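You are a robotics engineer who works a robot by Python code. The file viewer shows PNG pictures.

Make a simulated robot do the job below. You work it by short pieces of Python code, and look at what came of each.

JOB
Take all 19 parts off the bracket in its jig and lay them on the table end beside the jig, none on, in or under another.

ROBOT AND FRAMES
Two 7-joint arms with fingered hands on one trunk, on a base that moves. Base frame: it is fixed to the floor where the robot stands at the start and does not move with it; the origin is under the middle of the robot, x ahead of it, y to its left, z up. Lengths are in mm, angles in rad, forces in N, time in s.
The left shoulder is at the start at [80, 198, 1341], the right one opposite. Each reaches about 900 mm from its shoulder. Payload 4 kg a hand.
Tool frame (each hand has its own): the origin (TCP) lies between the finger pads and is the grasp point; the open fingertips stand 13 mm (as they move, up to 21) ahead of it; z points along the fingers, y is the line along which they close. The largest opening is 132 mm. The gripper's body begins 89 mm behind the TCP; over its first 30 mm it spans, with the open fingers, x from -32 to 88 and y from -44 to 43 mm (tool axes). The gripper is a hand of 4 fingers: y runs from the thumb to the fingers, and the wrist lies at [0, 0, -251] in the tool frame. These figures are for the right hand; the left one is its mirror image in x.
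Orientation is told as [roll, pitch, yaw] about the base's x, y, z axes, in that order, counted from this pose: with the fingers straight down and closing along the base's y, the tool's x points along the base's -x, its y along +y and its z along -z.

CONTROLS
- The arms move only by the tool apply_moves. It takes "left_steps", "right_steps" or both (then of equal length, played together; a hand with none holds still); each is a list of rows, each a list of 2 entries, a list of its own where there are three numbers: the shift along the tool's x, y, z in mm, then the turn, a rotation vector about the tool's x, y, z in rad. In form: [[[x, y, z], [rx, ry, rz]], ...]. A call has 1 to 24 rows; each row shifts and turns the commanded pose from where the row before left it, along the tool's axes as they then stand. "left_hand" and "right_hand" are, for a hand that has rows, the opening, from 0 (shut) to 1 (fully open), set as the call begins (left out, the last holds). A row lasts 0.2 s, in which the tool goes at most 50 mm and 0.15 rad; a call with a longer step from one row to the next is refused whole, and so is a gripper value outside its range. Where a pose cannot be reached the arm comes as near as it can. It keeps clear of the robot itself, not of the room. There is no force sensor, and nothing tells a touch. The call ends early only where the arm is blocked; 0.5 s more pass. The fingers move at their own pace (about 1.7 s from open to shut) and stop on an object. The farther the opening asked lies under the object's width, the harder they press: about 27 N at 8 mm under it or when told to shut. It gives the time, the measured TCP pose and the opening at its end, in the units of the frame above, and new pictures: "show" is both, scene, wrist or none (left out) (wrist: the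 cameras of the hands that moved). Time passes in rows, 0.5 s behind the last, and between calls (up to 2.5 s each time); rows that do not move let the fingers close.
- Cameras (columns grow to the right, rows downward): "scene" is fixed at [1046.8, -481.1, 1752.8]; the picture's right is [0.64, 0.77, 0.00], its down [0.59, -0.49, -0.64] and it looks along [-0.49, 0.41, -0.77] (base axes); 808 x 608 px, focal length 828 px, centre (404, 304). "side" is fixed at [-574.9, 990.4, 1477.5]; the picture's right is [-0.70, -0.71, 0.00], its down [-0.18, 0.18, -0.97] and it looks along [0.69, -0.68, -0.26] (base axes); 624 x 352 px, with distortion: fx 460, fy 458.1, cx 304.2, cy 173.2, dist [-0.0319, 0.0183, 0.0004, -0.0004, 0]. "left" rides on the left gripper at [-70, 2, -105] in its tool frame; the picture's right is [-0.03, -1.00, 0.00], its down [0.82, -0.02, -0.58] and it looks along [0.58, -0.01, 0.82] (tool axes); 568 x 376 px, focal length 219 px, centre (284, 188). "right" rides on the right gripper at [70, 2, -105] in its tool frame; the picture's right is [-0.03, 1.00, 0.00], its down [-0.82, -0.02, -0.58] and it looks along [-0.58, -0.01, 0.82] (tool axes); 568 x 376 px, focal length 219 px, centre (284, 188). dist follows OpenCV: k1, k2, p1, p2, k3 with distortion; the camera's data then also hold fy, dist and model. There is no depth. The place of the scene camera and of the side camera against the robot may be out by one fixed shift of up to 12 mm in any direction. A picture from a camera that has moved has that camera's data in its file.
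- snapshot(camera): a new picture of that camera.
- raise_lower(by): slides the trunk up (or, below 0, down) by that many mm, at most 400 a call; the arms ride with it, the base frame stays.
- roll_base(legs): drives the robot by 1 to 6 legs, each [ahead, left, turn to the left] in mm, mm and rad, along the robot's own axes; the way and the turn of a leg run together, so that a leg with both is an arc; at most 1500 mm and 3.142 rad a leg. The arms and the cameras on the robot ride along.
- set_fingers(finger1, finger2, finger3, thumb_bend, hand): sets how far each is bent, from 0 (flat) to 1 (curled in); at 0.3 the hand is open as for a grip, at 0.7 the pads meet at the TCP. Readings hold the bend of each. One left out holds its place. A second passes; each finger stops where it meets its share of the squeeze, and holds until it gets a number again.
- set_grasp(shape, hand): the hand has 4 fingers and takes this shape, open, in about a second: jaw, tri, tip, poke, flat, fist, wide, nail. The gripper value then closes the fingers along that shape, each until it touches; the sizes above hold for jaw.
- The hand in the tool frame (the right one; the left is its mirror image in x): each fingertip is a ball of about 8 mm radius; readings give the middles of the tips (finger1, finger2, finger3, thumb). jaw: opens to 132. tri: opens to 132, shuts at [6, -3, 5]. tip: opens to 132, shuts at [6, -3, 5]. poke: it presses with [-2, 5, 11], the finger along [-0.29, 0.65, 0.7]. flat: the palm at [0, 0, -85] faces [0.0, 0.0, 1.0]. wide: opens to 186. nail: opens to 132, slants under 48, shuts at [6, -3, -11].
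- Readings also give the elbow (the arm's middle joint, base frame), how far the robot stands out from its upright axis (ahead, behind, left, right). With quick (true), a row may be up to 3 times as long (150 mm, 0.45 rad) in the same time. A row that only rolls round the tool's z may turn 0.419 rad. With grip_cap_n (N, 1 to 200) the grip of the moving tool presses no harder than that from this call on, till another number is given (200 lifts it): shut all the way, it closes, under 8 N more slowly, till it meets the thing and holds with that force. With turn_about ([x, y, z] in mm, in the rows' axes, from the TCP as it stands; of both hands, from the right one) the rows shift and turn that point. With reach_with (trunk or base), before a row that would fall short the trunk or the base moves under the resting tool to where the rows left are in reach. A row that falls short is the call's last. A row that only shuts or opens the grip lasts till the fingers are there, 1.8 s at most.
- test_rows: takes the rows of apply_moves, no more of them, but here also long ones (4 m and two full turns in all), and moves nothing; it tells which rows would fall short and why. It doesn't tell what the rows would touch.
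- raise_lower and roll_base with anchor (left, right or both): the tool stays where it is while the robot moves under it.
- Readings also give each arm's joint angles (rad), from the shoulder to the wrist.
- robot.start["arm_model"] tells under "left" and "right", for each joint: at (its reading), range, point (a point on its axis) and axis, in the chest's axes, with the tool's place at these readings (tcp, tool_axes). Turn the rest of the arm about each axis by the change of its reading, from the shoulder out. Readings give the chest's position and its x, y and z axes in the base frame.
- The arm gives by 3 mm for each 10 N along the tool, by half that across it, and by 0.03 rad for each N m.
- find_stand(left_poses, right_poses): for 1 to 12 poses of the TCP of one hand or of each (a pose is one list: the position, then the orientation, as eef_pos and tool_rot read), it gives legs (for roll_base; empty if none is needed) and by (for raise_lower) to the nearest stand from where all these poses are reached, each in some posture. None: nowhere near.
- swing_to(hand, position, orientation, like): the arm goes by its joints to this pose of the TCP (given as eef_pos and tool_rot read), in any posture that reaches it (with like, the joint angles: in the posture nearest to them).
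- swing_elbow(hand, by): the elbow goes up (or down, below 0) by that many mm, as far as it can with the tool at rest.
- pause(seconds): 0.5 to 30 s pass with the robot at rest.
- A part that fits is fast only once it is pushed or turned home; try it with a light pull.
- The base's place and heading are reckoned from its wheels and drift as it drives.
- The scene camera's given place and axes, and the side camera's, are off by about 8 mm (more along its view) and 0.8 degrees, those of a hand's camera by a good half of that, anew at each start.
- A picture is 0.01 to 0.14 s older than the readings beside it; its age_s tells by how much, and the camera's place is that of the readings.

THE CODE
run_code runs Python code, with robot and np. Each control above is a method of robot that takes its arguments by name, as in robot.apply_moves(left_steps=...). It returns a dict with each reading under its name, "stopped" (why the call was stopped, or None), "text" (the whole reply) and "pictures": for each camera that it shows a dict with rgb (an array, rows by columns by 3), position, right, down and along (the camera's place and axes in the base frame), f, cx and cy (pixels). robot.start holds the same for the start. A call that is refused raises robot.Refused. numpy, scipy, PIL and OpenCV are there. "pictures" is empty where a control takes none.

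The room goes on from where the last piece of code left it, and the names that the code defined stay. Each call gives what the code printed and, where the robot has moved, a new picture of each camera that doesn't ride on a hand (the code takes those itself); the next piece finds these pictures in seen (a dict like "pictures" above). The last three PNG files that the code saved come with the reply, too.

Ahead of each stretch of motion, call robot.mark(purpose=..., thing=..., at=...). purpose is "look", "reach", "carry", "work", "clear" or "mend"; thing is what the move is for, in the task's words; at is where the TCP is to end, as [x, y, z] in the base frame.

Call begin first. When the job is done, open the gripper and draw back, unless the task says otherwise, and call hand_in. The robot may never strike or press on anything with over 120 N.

Request:
begin()

```text
The code runs in /workdir/runs/start0.
time_s: 0.0
left_eef_pos: [623.5, 121.4, 1070.2]
left_tool_rot: [-0.001, 0.0, 0.0]
left_grip_width: 132.0
left_shape: jaw
left_bend: [0.3, 0.3, 0.3, 0.3]
left_fingertips: [[-18.2, 74.6, 4.8], [18.4, 74.6, 5.1], [17.2, -74.6, 4.9], [-17.9, -74.3, 5.5]]
left_joint angles: [-0.14, 0.539, 0.969, 0.513, 1.976, 2.719, -2.597]
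left_elbow: [332.3, 163.5, 1221.0]
right_eef_pos: [349.7, -169.9, 998.8]
right_tool_rot: [0.001, 0.001, -0.001]
right_grip_width: 131.7
right_shape: jaw
right_bend: [0.3, 0.3, 0.3, 0.3]
right_fingertips: [[18.2, 74.4, 4.8], [-17.9, 73.8, 5.3], [-18.4, -74.4, 5.6], [18.1, -74.4, 5.2]]
right_joint angles: [-0.103, -1.037, 1.656, 1.44, 1.854, 2.852, 0.387]
right_elbow: [65.4, -200.0, 1137.0]
trunk travel left (down, up): [-750.0, 90.0]
robot x, y, heading: [-0.7, 1.7, -0.002]
stands out: [719.0, 275.0, 275.0, 275.0]
chest position: [2.9, -0.6, 1340.9]
chest axes: [[1.0, 0.0, -0.0021], [0.0, 1.0, 0.0002], [0.0021, -0.0002, 1.0]]
at 0 s; pictures: scene, side
```

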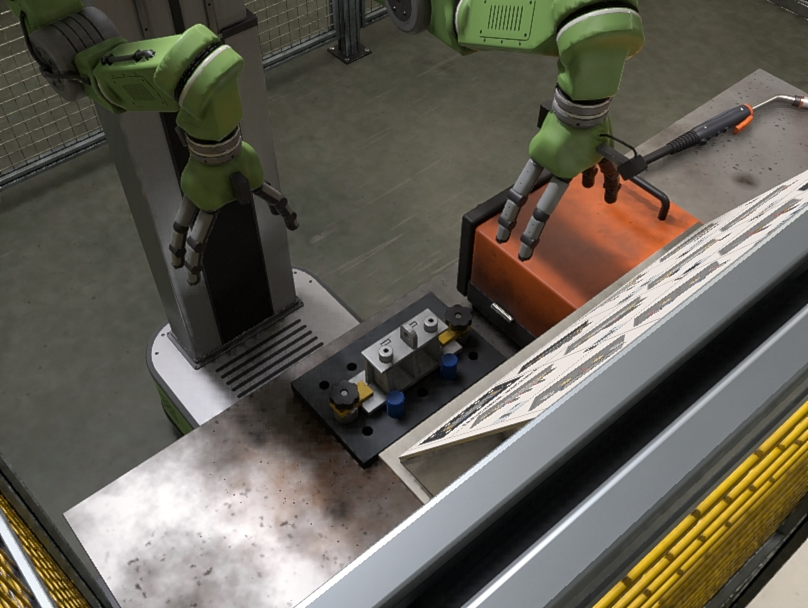

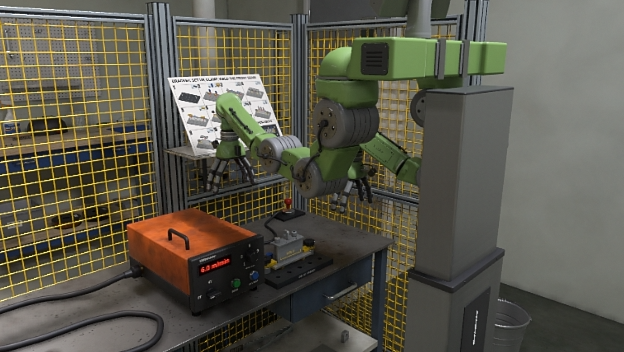

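```python
import numpy as np, cv2
from PIL import Image
st=robot.start
print(st.keys())
for k,v in st.items():
    if k not in('pictures',): print(k, v)
for c,p in st['pictures'].items():
    print(c,{k:v for k,v in p.items() if k!='rgb'})
im=st['pictures']['scene']['rgb']
Image.fromarray(im[270:480,270:530]).resize((1300,1050),Image.BICUBIC).save('a.png')
im=st['pictures']['side']['rgb']
Image.fromarray(im[180:310,230:400]).resize((1190,910),Image.BICUBIC).save('b.png')
Image.fromarray(im[60:170,160:290]).resize((1170,990),Image.BICUBIC).save('c.png')
```

```text
dict_keys(['stopped', 'text', 'time_s', 'left_eef_pos', 'left_tool_rot', 'left_grip_width', 'left_shape', 'left_bend', 'left_fingertips', 'left_joint angles', 'left_elbow', 'right_eef_pos', 'right_tool_rot', 'right_grip_width', 'right_shape', 'right_bend', 'right_fingertips', 'right_joint angles', 'right_elbow', 'trunk travel left (down, up)', 'robot x, y, heading', 'stands out', 'chest position', 'chest axes', 'pictures', 'arm_model'])
stopped None
text time_s: 0.0
left_eef_pos: [623.5, 121.4, 1070.2]
left_tool_rot: [-0.001, 0.0, 0.0]
left_grip_width: 132.0
left_shape: jaw
left_bend: [0.3, 0.3, 0.3, 0.3]
left_fingertips: [[-18.2, 74.6, 4.8], [18.4, 74.6, 5.1], [17.2, -74.6, 4.9], [-17.9, -74.3, 5.5]]
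left_joint angles: [-0.14, 0.539, 0.969, 0.513, 1.976, 2.719, -2.597]
left_elbow: [332.3, 163.5, 1221.0]
right_eef_pos: [349.7, -169.9, 998.8]
right_tool_rot: [0.001, 0.001, -0.001]
right_grip_width: 131.7
right_shape: jaw
right_bend: [0.3, 0.3, 0.3, 0.3]
right_fingertips: [[18.2, 74.4, 4.8], [-17.9, 73.8, 5.3], [-18.4, -74.4, 5.6], [18.1, -74.4, 5.2]]
right_joint angles: [-0.103, -1.037, 1.656, 1.44, 1.854, 2.852, 0.387]
right_elbow: [65.4, -200.0, 1137.0]
trunk travel left (down, up): [-750.0, 90.0]
robot x, y, heading: [-0.7, 1.7, -0.002]
stands out: [719.0, 275.0, 275.0, 275.0]
chest position: [2.9, -0.6, 1340.9]
chest axes: [[1.0, 0.0, -0.0021], [0.0, 1.0, 0.0002], [0.0021, -0.0002, 1.0]]
time_s 0.0
left_eef_pos [623.5, 121.4, 1070.2]
left_tool_rot [-0.001, 0.0, 0.0]
left_grip_width 132.0
left_shape jaw
left_bend [0.3, 0.3, 0.3, 0.3]
left_fingertips [[-18.2, 74.6, 4.8], [18.4, 74.6, 5.1], [17.2, -74.6, 4.9], [-17.9, -74.3, 5.5]]
left_joint angles [-0.14, 0.539, 0.969, 0.513, 1.976, 2.719, -2.597]
left_elbow [332.3, 163.5, 1221.0]
right_eef_pos [349.7, -169.9, 998.8]
right_tool_rot [0.001, 0.001, -0.001]
right_grip_width 131.7
right_shape jaw
right_bend [0.3, 0.3, 0.3, 0.3]
right_fingertips [[18.2, 74.4, 4.8], [-17.9, 73.8, 5.3], [-18.4, -74.4, 5.6], [18.1, -74.4, 5.2]]
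right_joint angles [-0.103, -1.037, 1.656, 1.44, 1.854, 2.852, 0.387]
right_elbow [65.4, -200.0, 1137.0]
trunk travel left (down, up) [-750.0, 90.0]
robot x, y, heading [-0.7, 1.7, -0.002]
stands out [719.0, 275.0, 275.0, 275.0]
chest position [2.9, -0.6, 1340.9]
chest axes [[1.0, 0.0, -0.0021], [0.0, 1.0, 0.0002], [0.0021, -0.0002, 1.0]]
arm_model {'left': {'at': [-0.13928, 0.53948, 0.96779, 0.51348, 1.97589, 2.71905, -2.59705], 'range': [[-1.8675, 1.8675], [-1.15192, 2.16421], [-0.45379, 1.65806], [0.03491, 2.56563], [-2.86234, 2.86234], [-2.86234, 2.86234], [-3.00197, 3.00197]], 'point': [[77.0, 197.9, 100.3], [77.2, 197.8, 0.3], [162.9, 185.8, -143.7], [331.1, 162.2, -118.0], [433.7, 147.9, -107.8], [618.5, 122.0, -17.1], [618.8, 121.9, -87.1]], 'axis': [[-0.0021, 0.0002, 1.0], [-0.1388, -0.9903, -0.0001], [-0.1388, -0.9903, -0.0001], [-0.1388, -0.9903, -0.0001], [-0.8909, 0.1249, -0.4368], [-0.7424, 0.4487, 0.4975], [-0.0034, 0.0004, 1.0]], 'slides': [False, False, False, False, False, False, False], 'tcp': [619.4, 121.8, -268.5], 'tool_axes': [[-1.0, -0.0002, -0.0034], [-0.0002, 1.0, -0.0004], [0.0034, -0.0004, -1.0]]}, 'right': {'at': [-0.10367, -1.03673, 1.65702, 1.43972, 1.85389, 2.85274, 0.38694], 'range': [[-1.8675, 1.8675], [-1.15192, 2.16421], [-0.45379, 1.65806], [0.03491, 2.56563], [-2.86234, 2.86234], [-2.86234, 2.86234], [-3.00197, 3.00197]], 'point': [[77.0, -197.2, 100.4], [77.2, -197.2, 0.3], [-66.4, -212.2, -85.4], [60.1, -199.1, -200.9], [162.6, -188.4, -186.6], [344.6, -169.4, -88.7], [344.8, -169.4, -158.7]], 'axis': [[0.0021, -0.0002, -1.0], [0.1035, -0.9946, 0.0004], [0.1035, -0.9946, 0.0004], [0.1035, -0.9946, 0.0004], [0.8769, 0.0915, 0.4718], [0.8038, 0.3266, -0.4972], [0.0037, 0.0, -1.0]], 'slides': [False, False, False, False, False, False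, False], 'tcp': [345.5, -169.4, -340.0], 'tool_axes': [[-1.0, 0.0002, -0.0037], [0.0002, 1.0, 0.0], [0.0037, 0.0, -1.0]]}}
scene {'position': array([1046.8, -481.1, 1752.8]), 'right': array([0.6414, 0.7672, 0.    ]), 'down': array([ 0.589 , -0.4925, -0.6408]), 'along': array([-0.4916,  0.411 , -0.7677]), 'f': 828.5, 'cx': 404.0, 'cy': 304.0, 'age_s': 0.074}
right {'position': array([ 279.5, -169.4, 1102.4]), 'right': array([2.400e-02, 9.997e-01, 1.000e-04]), 'down': array([ 0.8167, -0.0197,  0.5767]), 'along': array([ 0.5765, -0.0139, -0.8169]), 'f': 218.6, 'cx': 284.0, 'cy': 188.0, 'age_s': 0.043}
left {'position': array([ 692.9,  122.5, 1174.3]), 'right': array([ 0.025 , -0.9997, -0.0011]), 'down': array([-0.8156, -0.021 ,  0.5782]), 'along': array([-0.5781, -0.0136, -0.8159]), 'f': 218.6, 'cx': 284.0, 'cy': 188.0, 'age_s': 0.045}
side {'position': array([-574.9,  990.4, 1477.5]), 'right': array([-0.7031, -0.7111,  0.    ]), 'down': array([-0.1829,  0.1809, -0.9664]), 'along': array([ 0.6871, -0.6795, -0.2572]), 'f': 460.0, 'cx': 304.2, 'cy': 173.2, 'fy': 458.1, 'dist': array([-0.0319,  0.0183,  0.0004, -0.0004,  0.    ]), 'model': 'radial', 'age_s': 0.086}
at 0 s; pictures: a.png, b.png, c.png
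```

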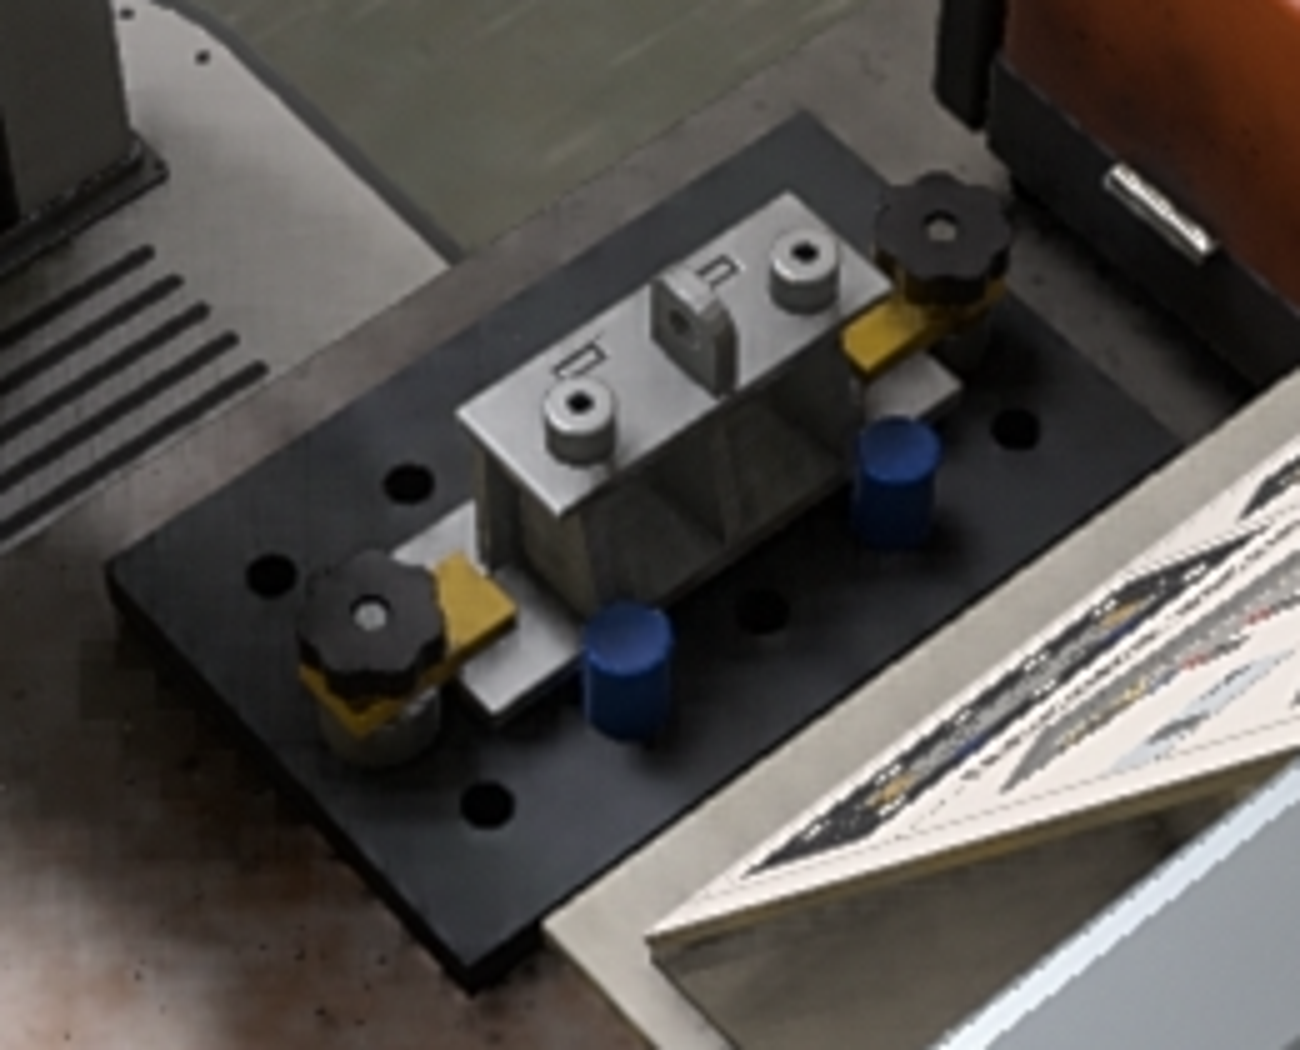

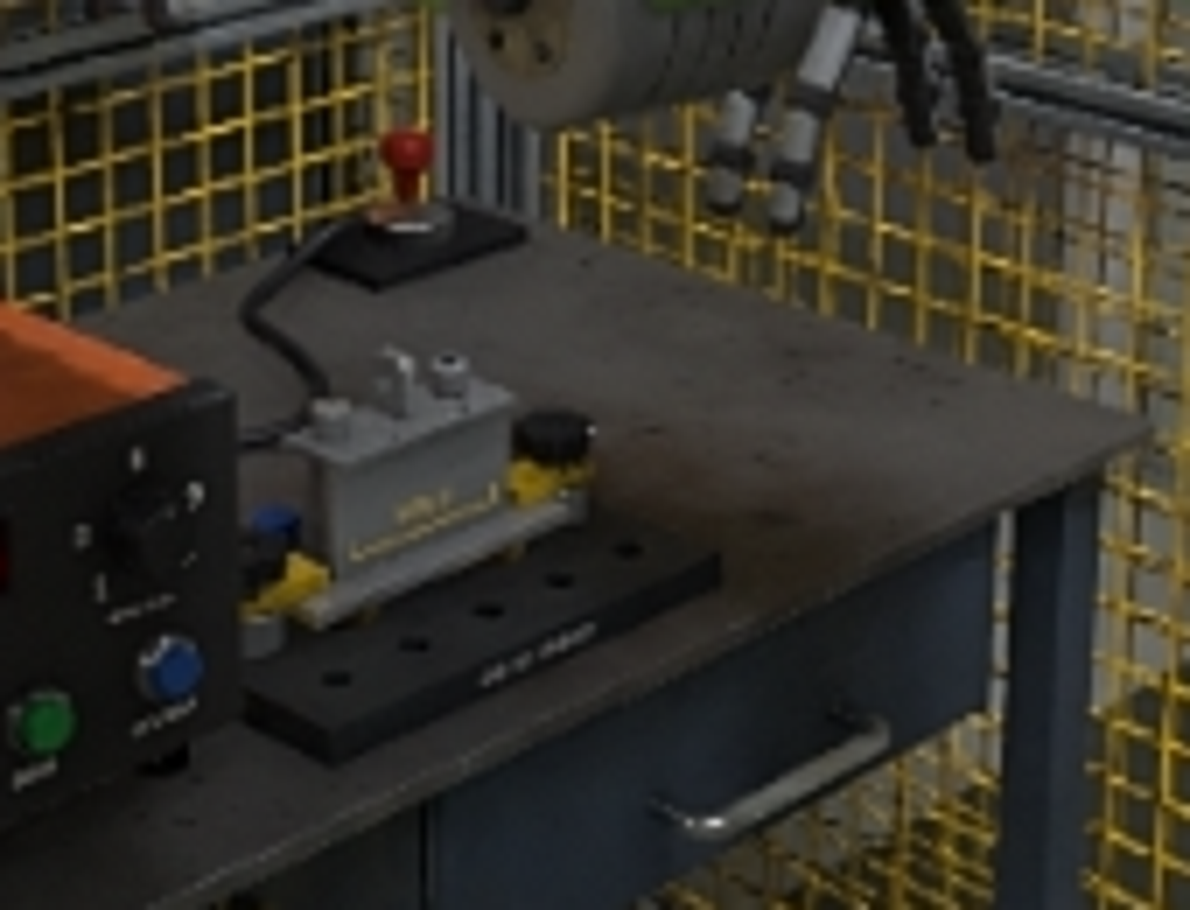

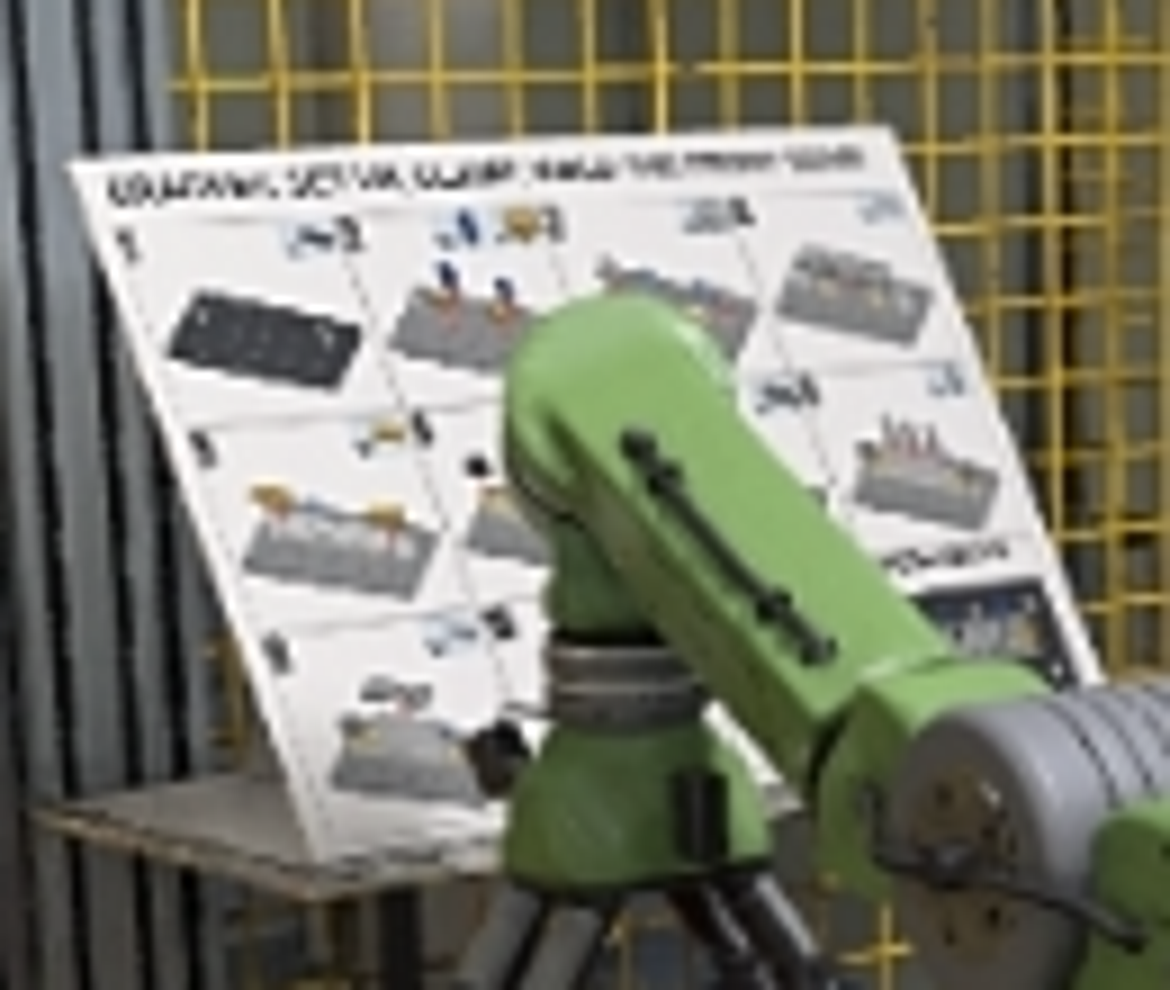

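```python
r=robot.snapshot(camera='right'); l=robot.snapshot(camera='left')
print(r.keys())
R0=r['pictures']['right']; L0=l['pictures']['left']
Image.fromarray(R0['rgb']).resize((1704,1128),Image.BICUBIC).save('a.png')
Image.fromarray(L0['rgb']).resize((1704,1128),Image.BICUBIC).save('b.png')
```

```text
dict_keys(['stopped', 'text', 'taken', 'pictures'])
at 0 s; pictures: a.png, b.png
```

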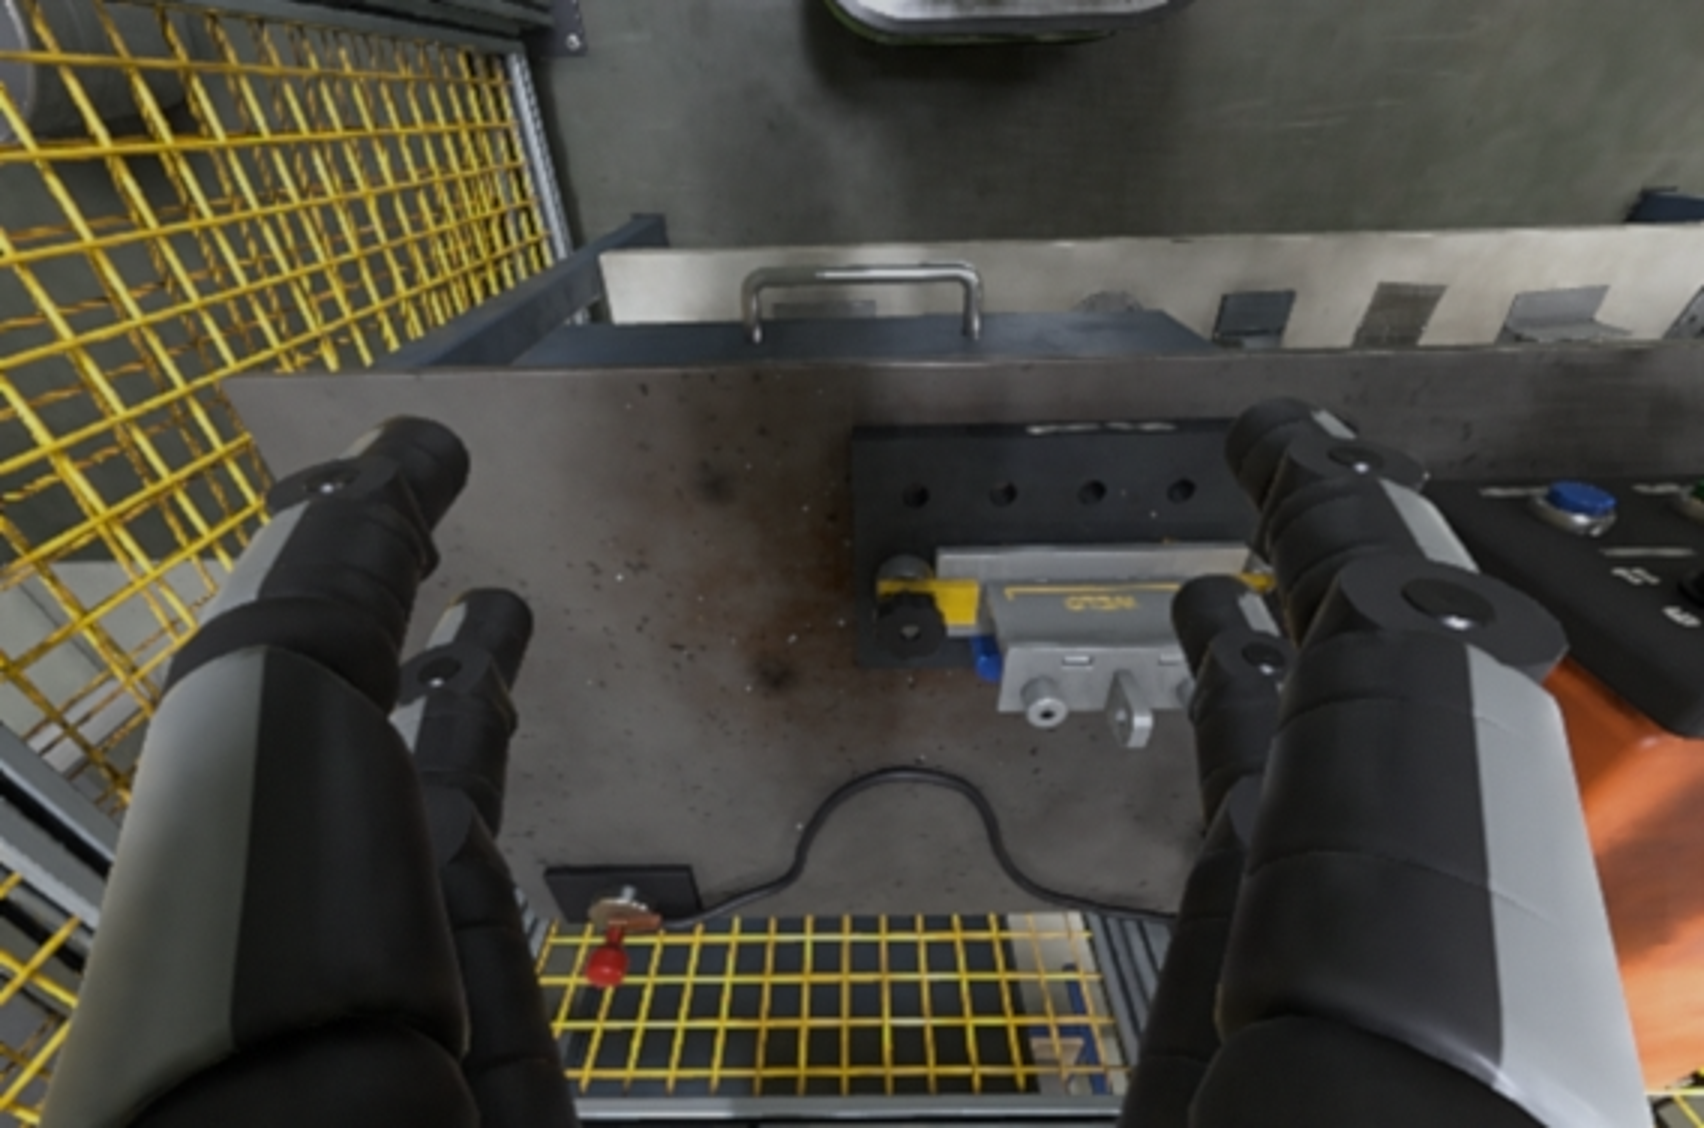

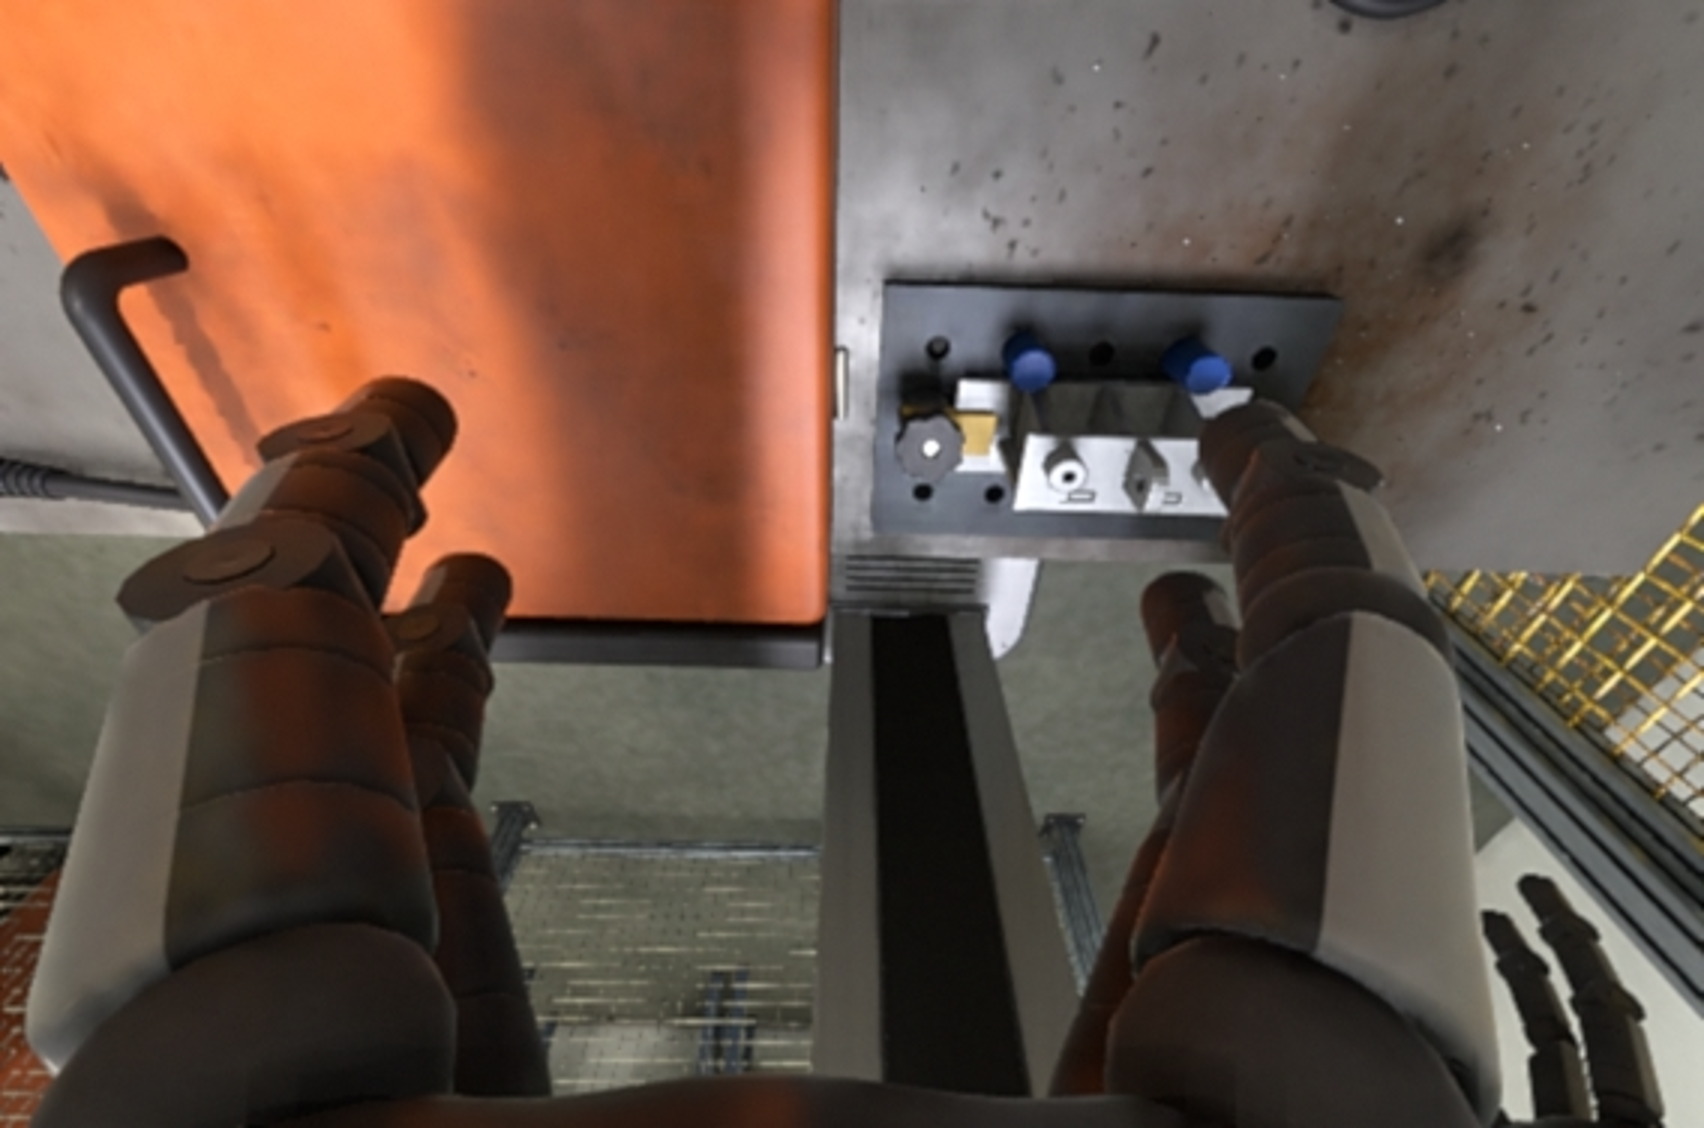

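```python
from scipy.spatial.transform import Rotation as Rot
from scipy.optimize import least_squares
S0=st['pictures']['scene']; D0=st['pictures']['side']
def ray(c,u,v):
    if 'dist' in c:
        K=np.array([[c['f'],0,c['cx']],[0,c['fy'],c['cy']],[0,0,1]])
        x,y=cv2.undistortPoints(np.array([[[u,v]]],float),K,np.array(c['dist']))[0,0]
    else: x=(u-c['cx'])/c['f']; y=(v-c['cy'])/c['f']
    d=np.array(c['right'])*x+np.array(c['down'])*y+np.array(c['along'])
    return np.array(c['position'],float), d/np.linalg.norm(d)
def proj(c,P):
    P=np.atleast_2d(np.array(P,float))-c['position']
    z=P@c['along']; x=P@c['right']/z; y=P@c['down']/z
    if 'dist' in c:
        k1,k2,p1,p2,k3=c['dist']; r2=x*x+y*y; g=1+k1*r2+k2*r2*r2
        x,y=x*g+2*p1*x*y+p2*(r2+2*x*x), y*g+p1*(r2+2*y*y)+2*p2*x*y
    return np.stack([c['f']*x+c['cx'],c.get('fy',c['f'])*y+c['cy']],-1).squeeze()
def atz(c,u,v,z):
    o,d=ray(c,u,v); return o+d*(z-o[2])/d[2]
def tri(obs):
    A=np.zeros((3,3));b=np.zeros(3);rs=[]
    for c,u,v in obs:
        o,d=ray(c,u,v);M=np.eye(3)-np.outer(d,d);A+=M;b+=M@o;rs.append((o,M))
    P=np.linalg.solve(A,b)
    return P.round(1),[round(float(np.linalg.norm(M@(P-o))),1) for o,M in rs]
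s=lambda u,v:(S0,270+u/5,270+v/5)
L=lambda u,v:(L0,u/3,v/3)
Rr=lambda u,v:(R0,u/3,v/3)
d=lambda u,v:(D0,230+u/7,180+v/7)
F={'jig n-':[s(107,565),Rr(853,440),d(718,555)],'jig f-':[s(470,965),L(1342,298),Rr(859,667)],'jig n+':[s(805,110),L(872,531),d(330,735)],
'knob1':[s(370,615),Rr(910,631)],'knob2':[s(939,229),L(930,447)],'boss1':[s(580,402),Rr(1047,712),d(450,360)],'boss2':[s(804,252),L(1068,477)],
'pin1':[s(627,635),L(1209,373)],'pin2':[s(899,447),L(1033,370),d(275,515)],'top n-':[s(457,411),Rr(1008,646)],'top f-':[s(557,512),Rr(998,711)],'top n+':[s(789,192),L(1014,509)],'top f+':[s(893,287),L(1027,435)],
'table n-':[(S0,64,514),Rr(222,378),d(1152,420)]}
for k,o in F.items(): print(k,tri(o))
def crop(c,x0,y0,x1,y1,sc,name,gamma=1.0):
    im=c['rgb'][y0:y1,x0:x1].astype(np.float32)/255
    im=(im**gamma*255).astype(np.uint8)
    Image.fromarray(im).resize((int((x1-x0)*sc),int((y1-y0)*sc)),Image.BICUBIC).save(name)
crop(L0,280,85,455,190,9,'a.png',0.7)
crop(R0,275,130,440,255,9,'b.png',0.7)
crop(S0,320,295,485,435,9,'c.png',0.6)
```

```text
jig n- (array([ 432.1, -166.2,  755.3]), [12.7, 8.2, 14.3])
jig f- (array([ 600.5, -171.4,  769.7]), [5.5, 5.4, 1.6])
jig n+ (array([424.6, 106.5, 753.1]), [9.7, 5.5, 12.7])
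knob1 (array([ 520.7, -144.3,  825.7]), [1.4, 1.4])
knob2 (array([515.8,  70.2, 807.9]), [5.3, 5.3])
boss1 (array([535.3, -70.7, 862.7]), [11.9, 9.0, 13.3])
boss2 (array([528.2,   3.4, 864.1]), [3.8, 3.8])
pin1 (array([564. , -87.7, 802.9]), [5.5, 5.5])
pin2 (array([563.1,  20. , 791.6]), [10.3, 7.5, 13.4])
top n- (array([502.3, -98.7, 859.2]), [1.6, 1.6])
top f- (array([546.5, -99.7, 861.6]), [1.8, 1.8])
top n+ (array([498.3,  23.8, 846.7]), [3.3, 3.3])
top f+ (array([543.5,  24.1, 846.4]), [4.1, 4.1])
table n- (array([ 397.1, -509.6,  741.5]), [7.7, 11.8, 18.1])
at 0 s; pictures: a.png, b.png, c.png
```

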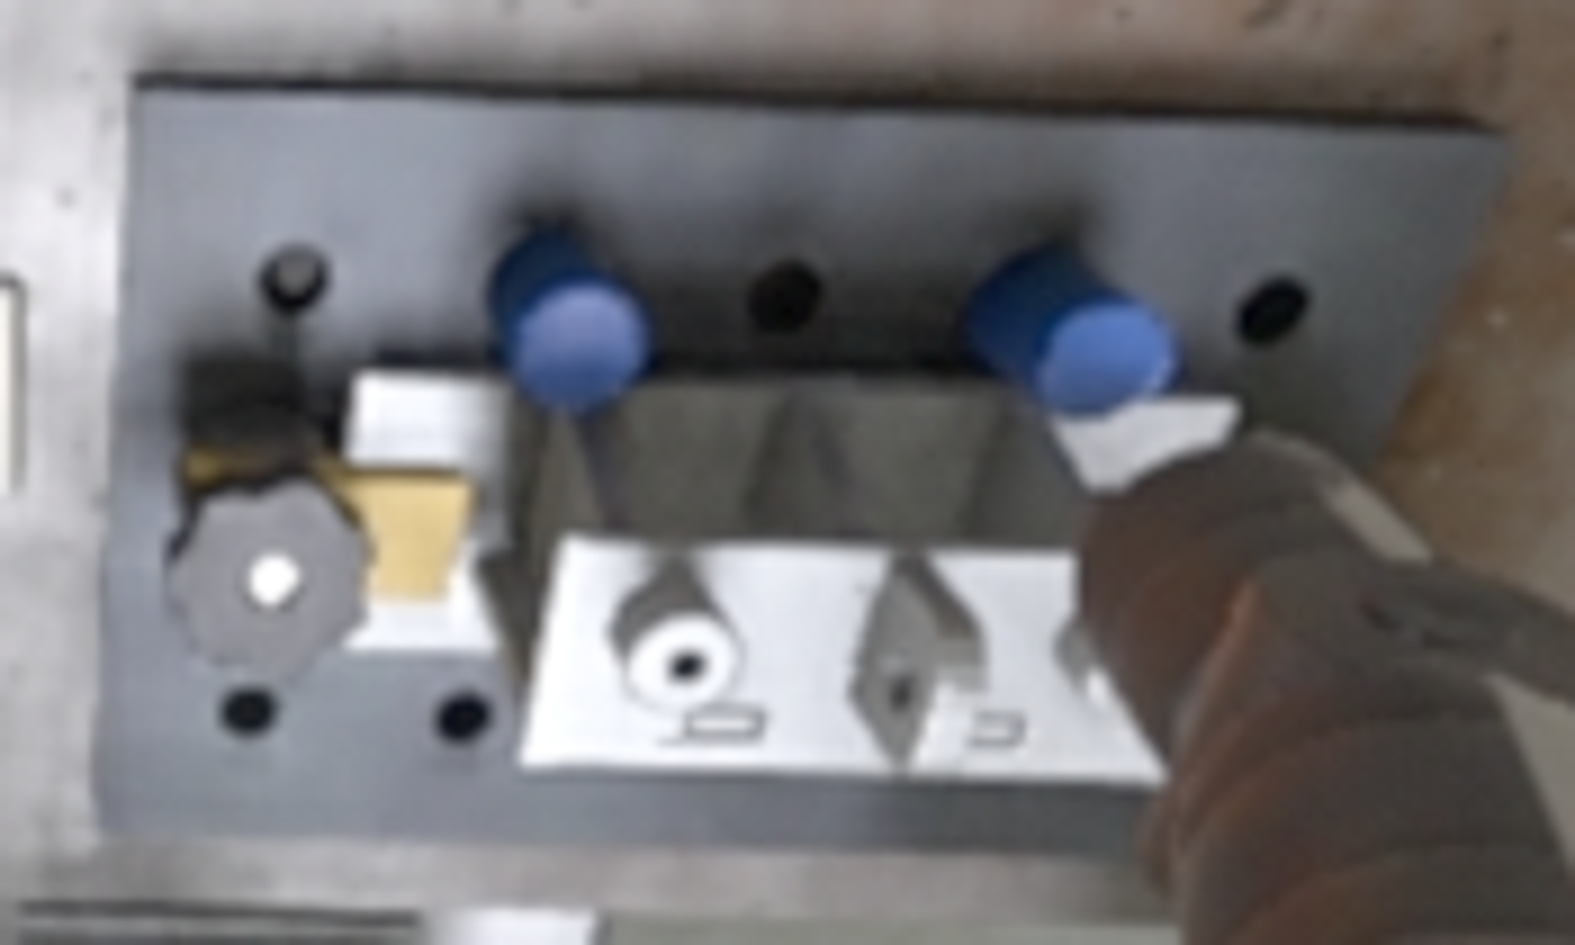

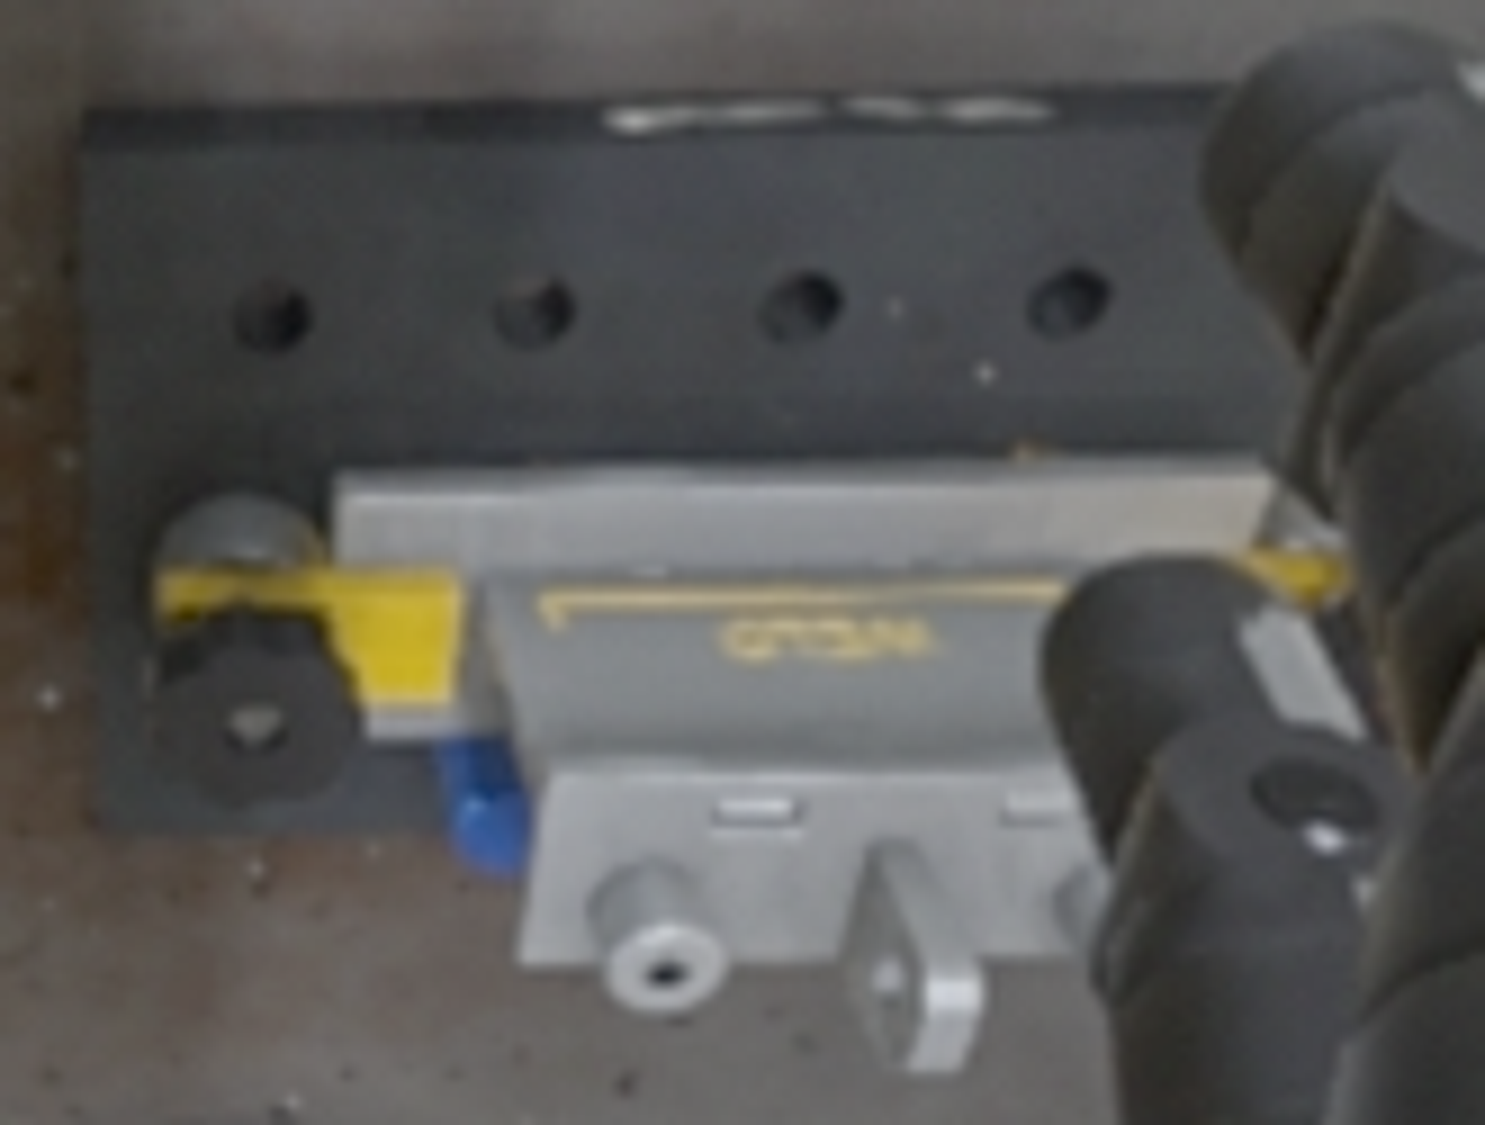

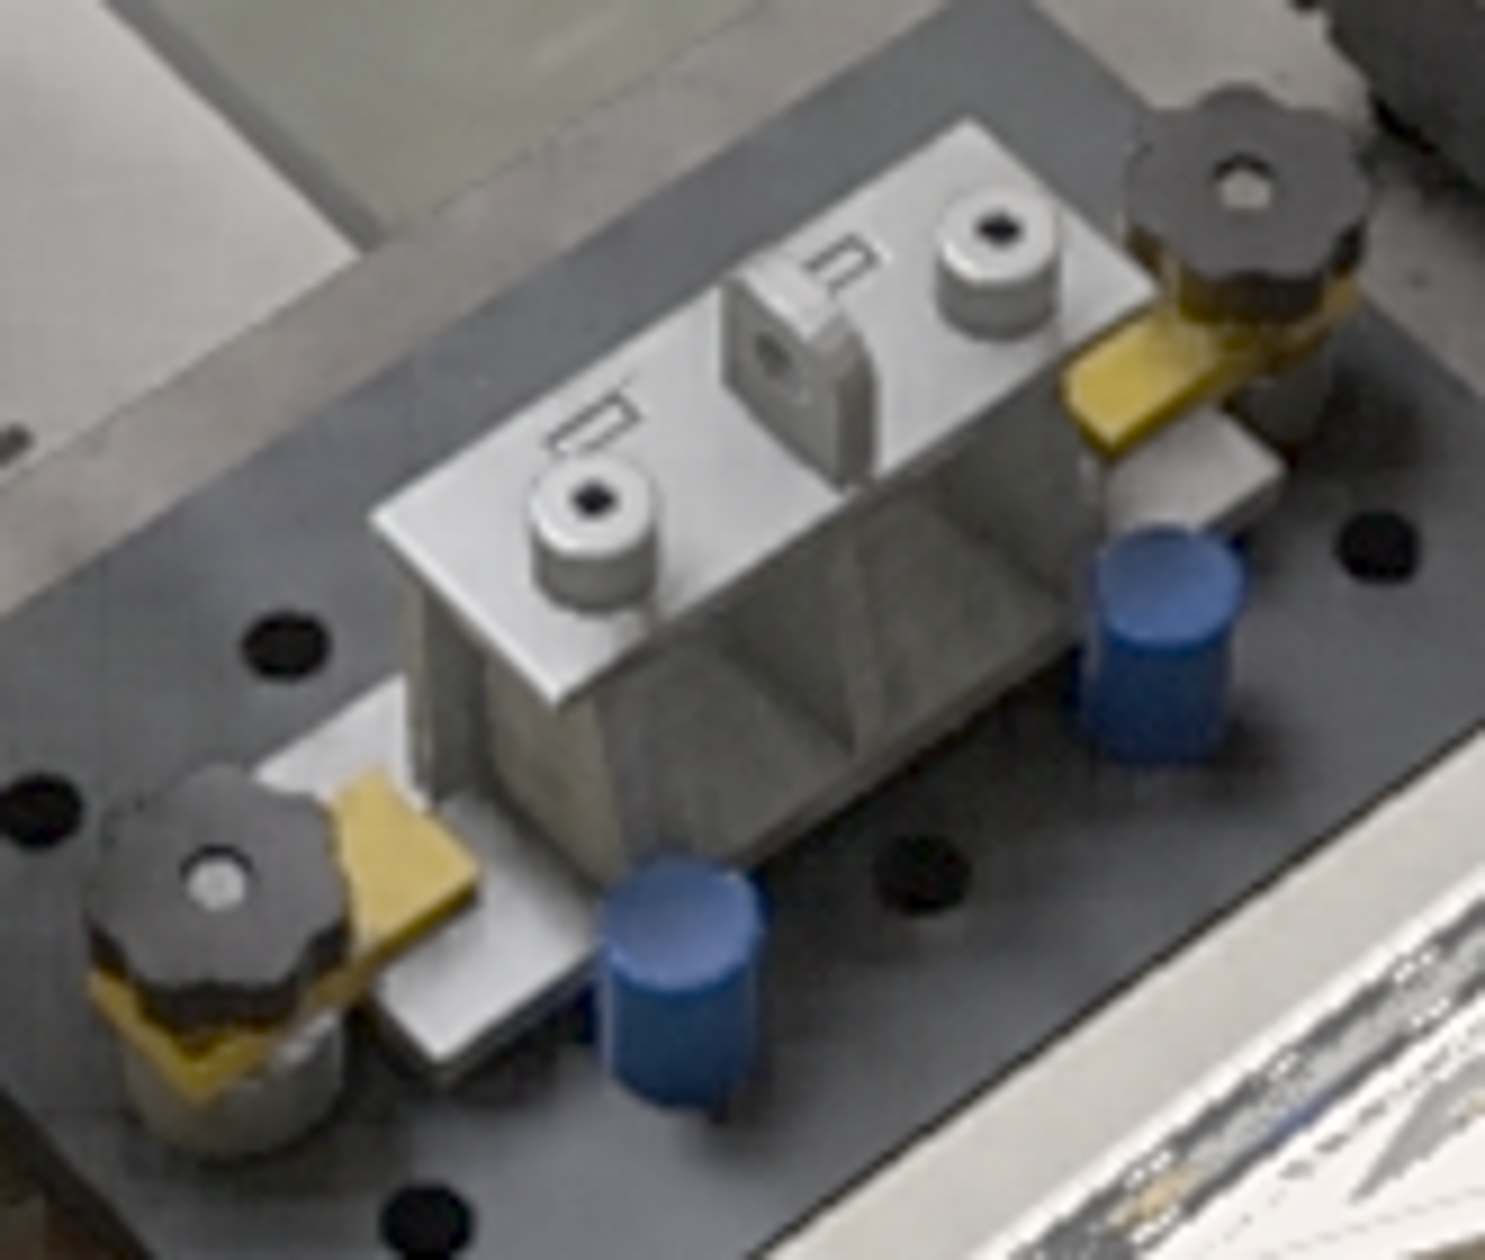

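```python
crop(S0,390,160,808,470,4,'a.png',1.0)
im=S0['rgb']
# affine stretch across the grazing direction
p0=np.array([400,458.]);p1=np.array([808,172.])
u=(p1-p0)/np.linalg.norm(p1-p0); n=np.array([-u[1],u[0]])
W,H=1500,900
xs=np.linspace(520,-10,W); ys=np.linspace(60,-5,H)
X,Y=np.meshgrid(xs,ys)
mx=(p0[0]+X*u[0]+Y*n[0]).astype(np.float32); my=(p0[1]+X*u[1]+Y*n[1]).astype(np.float32)
Image.fromarray(cv2.remap(im,mx,my,cv2.INTER_CUBIC)).save('b.png')
```

```text
at 0 s; pictures: a.png, b.png
```

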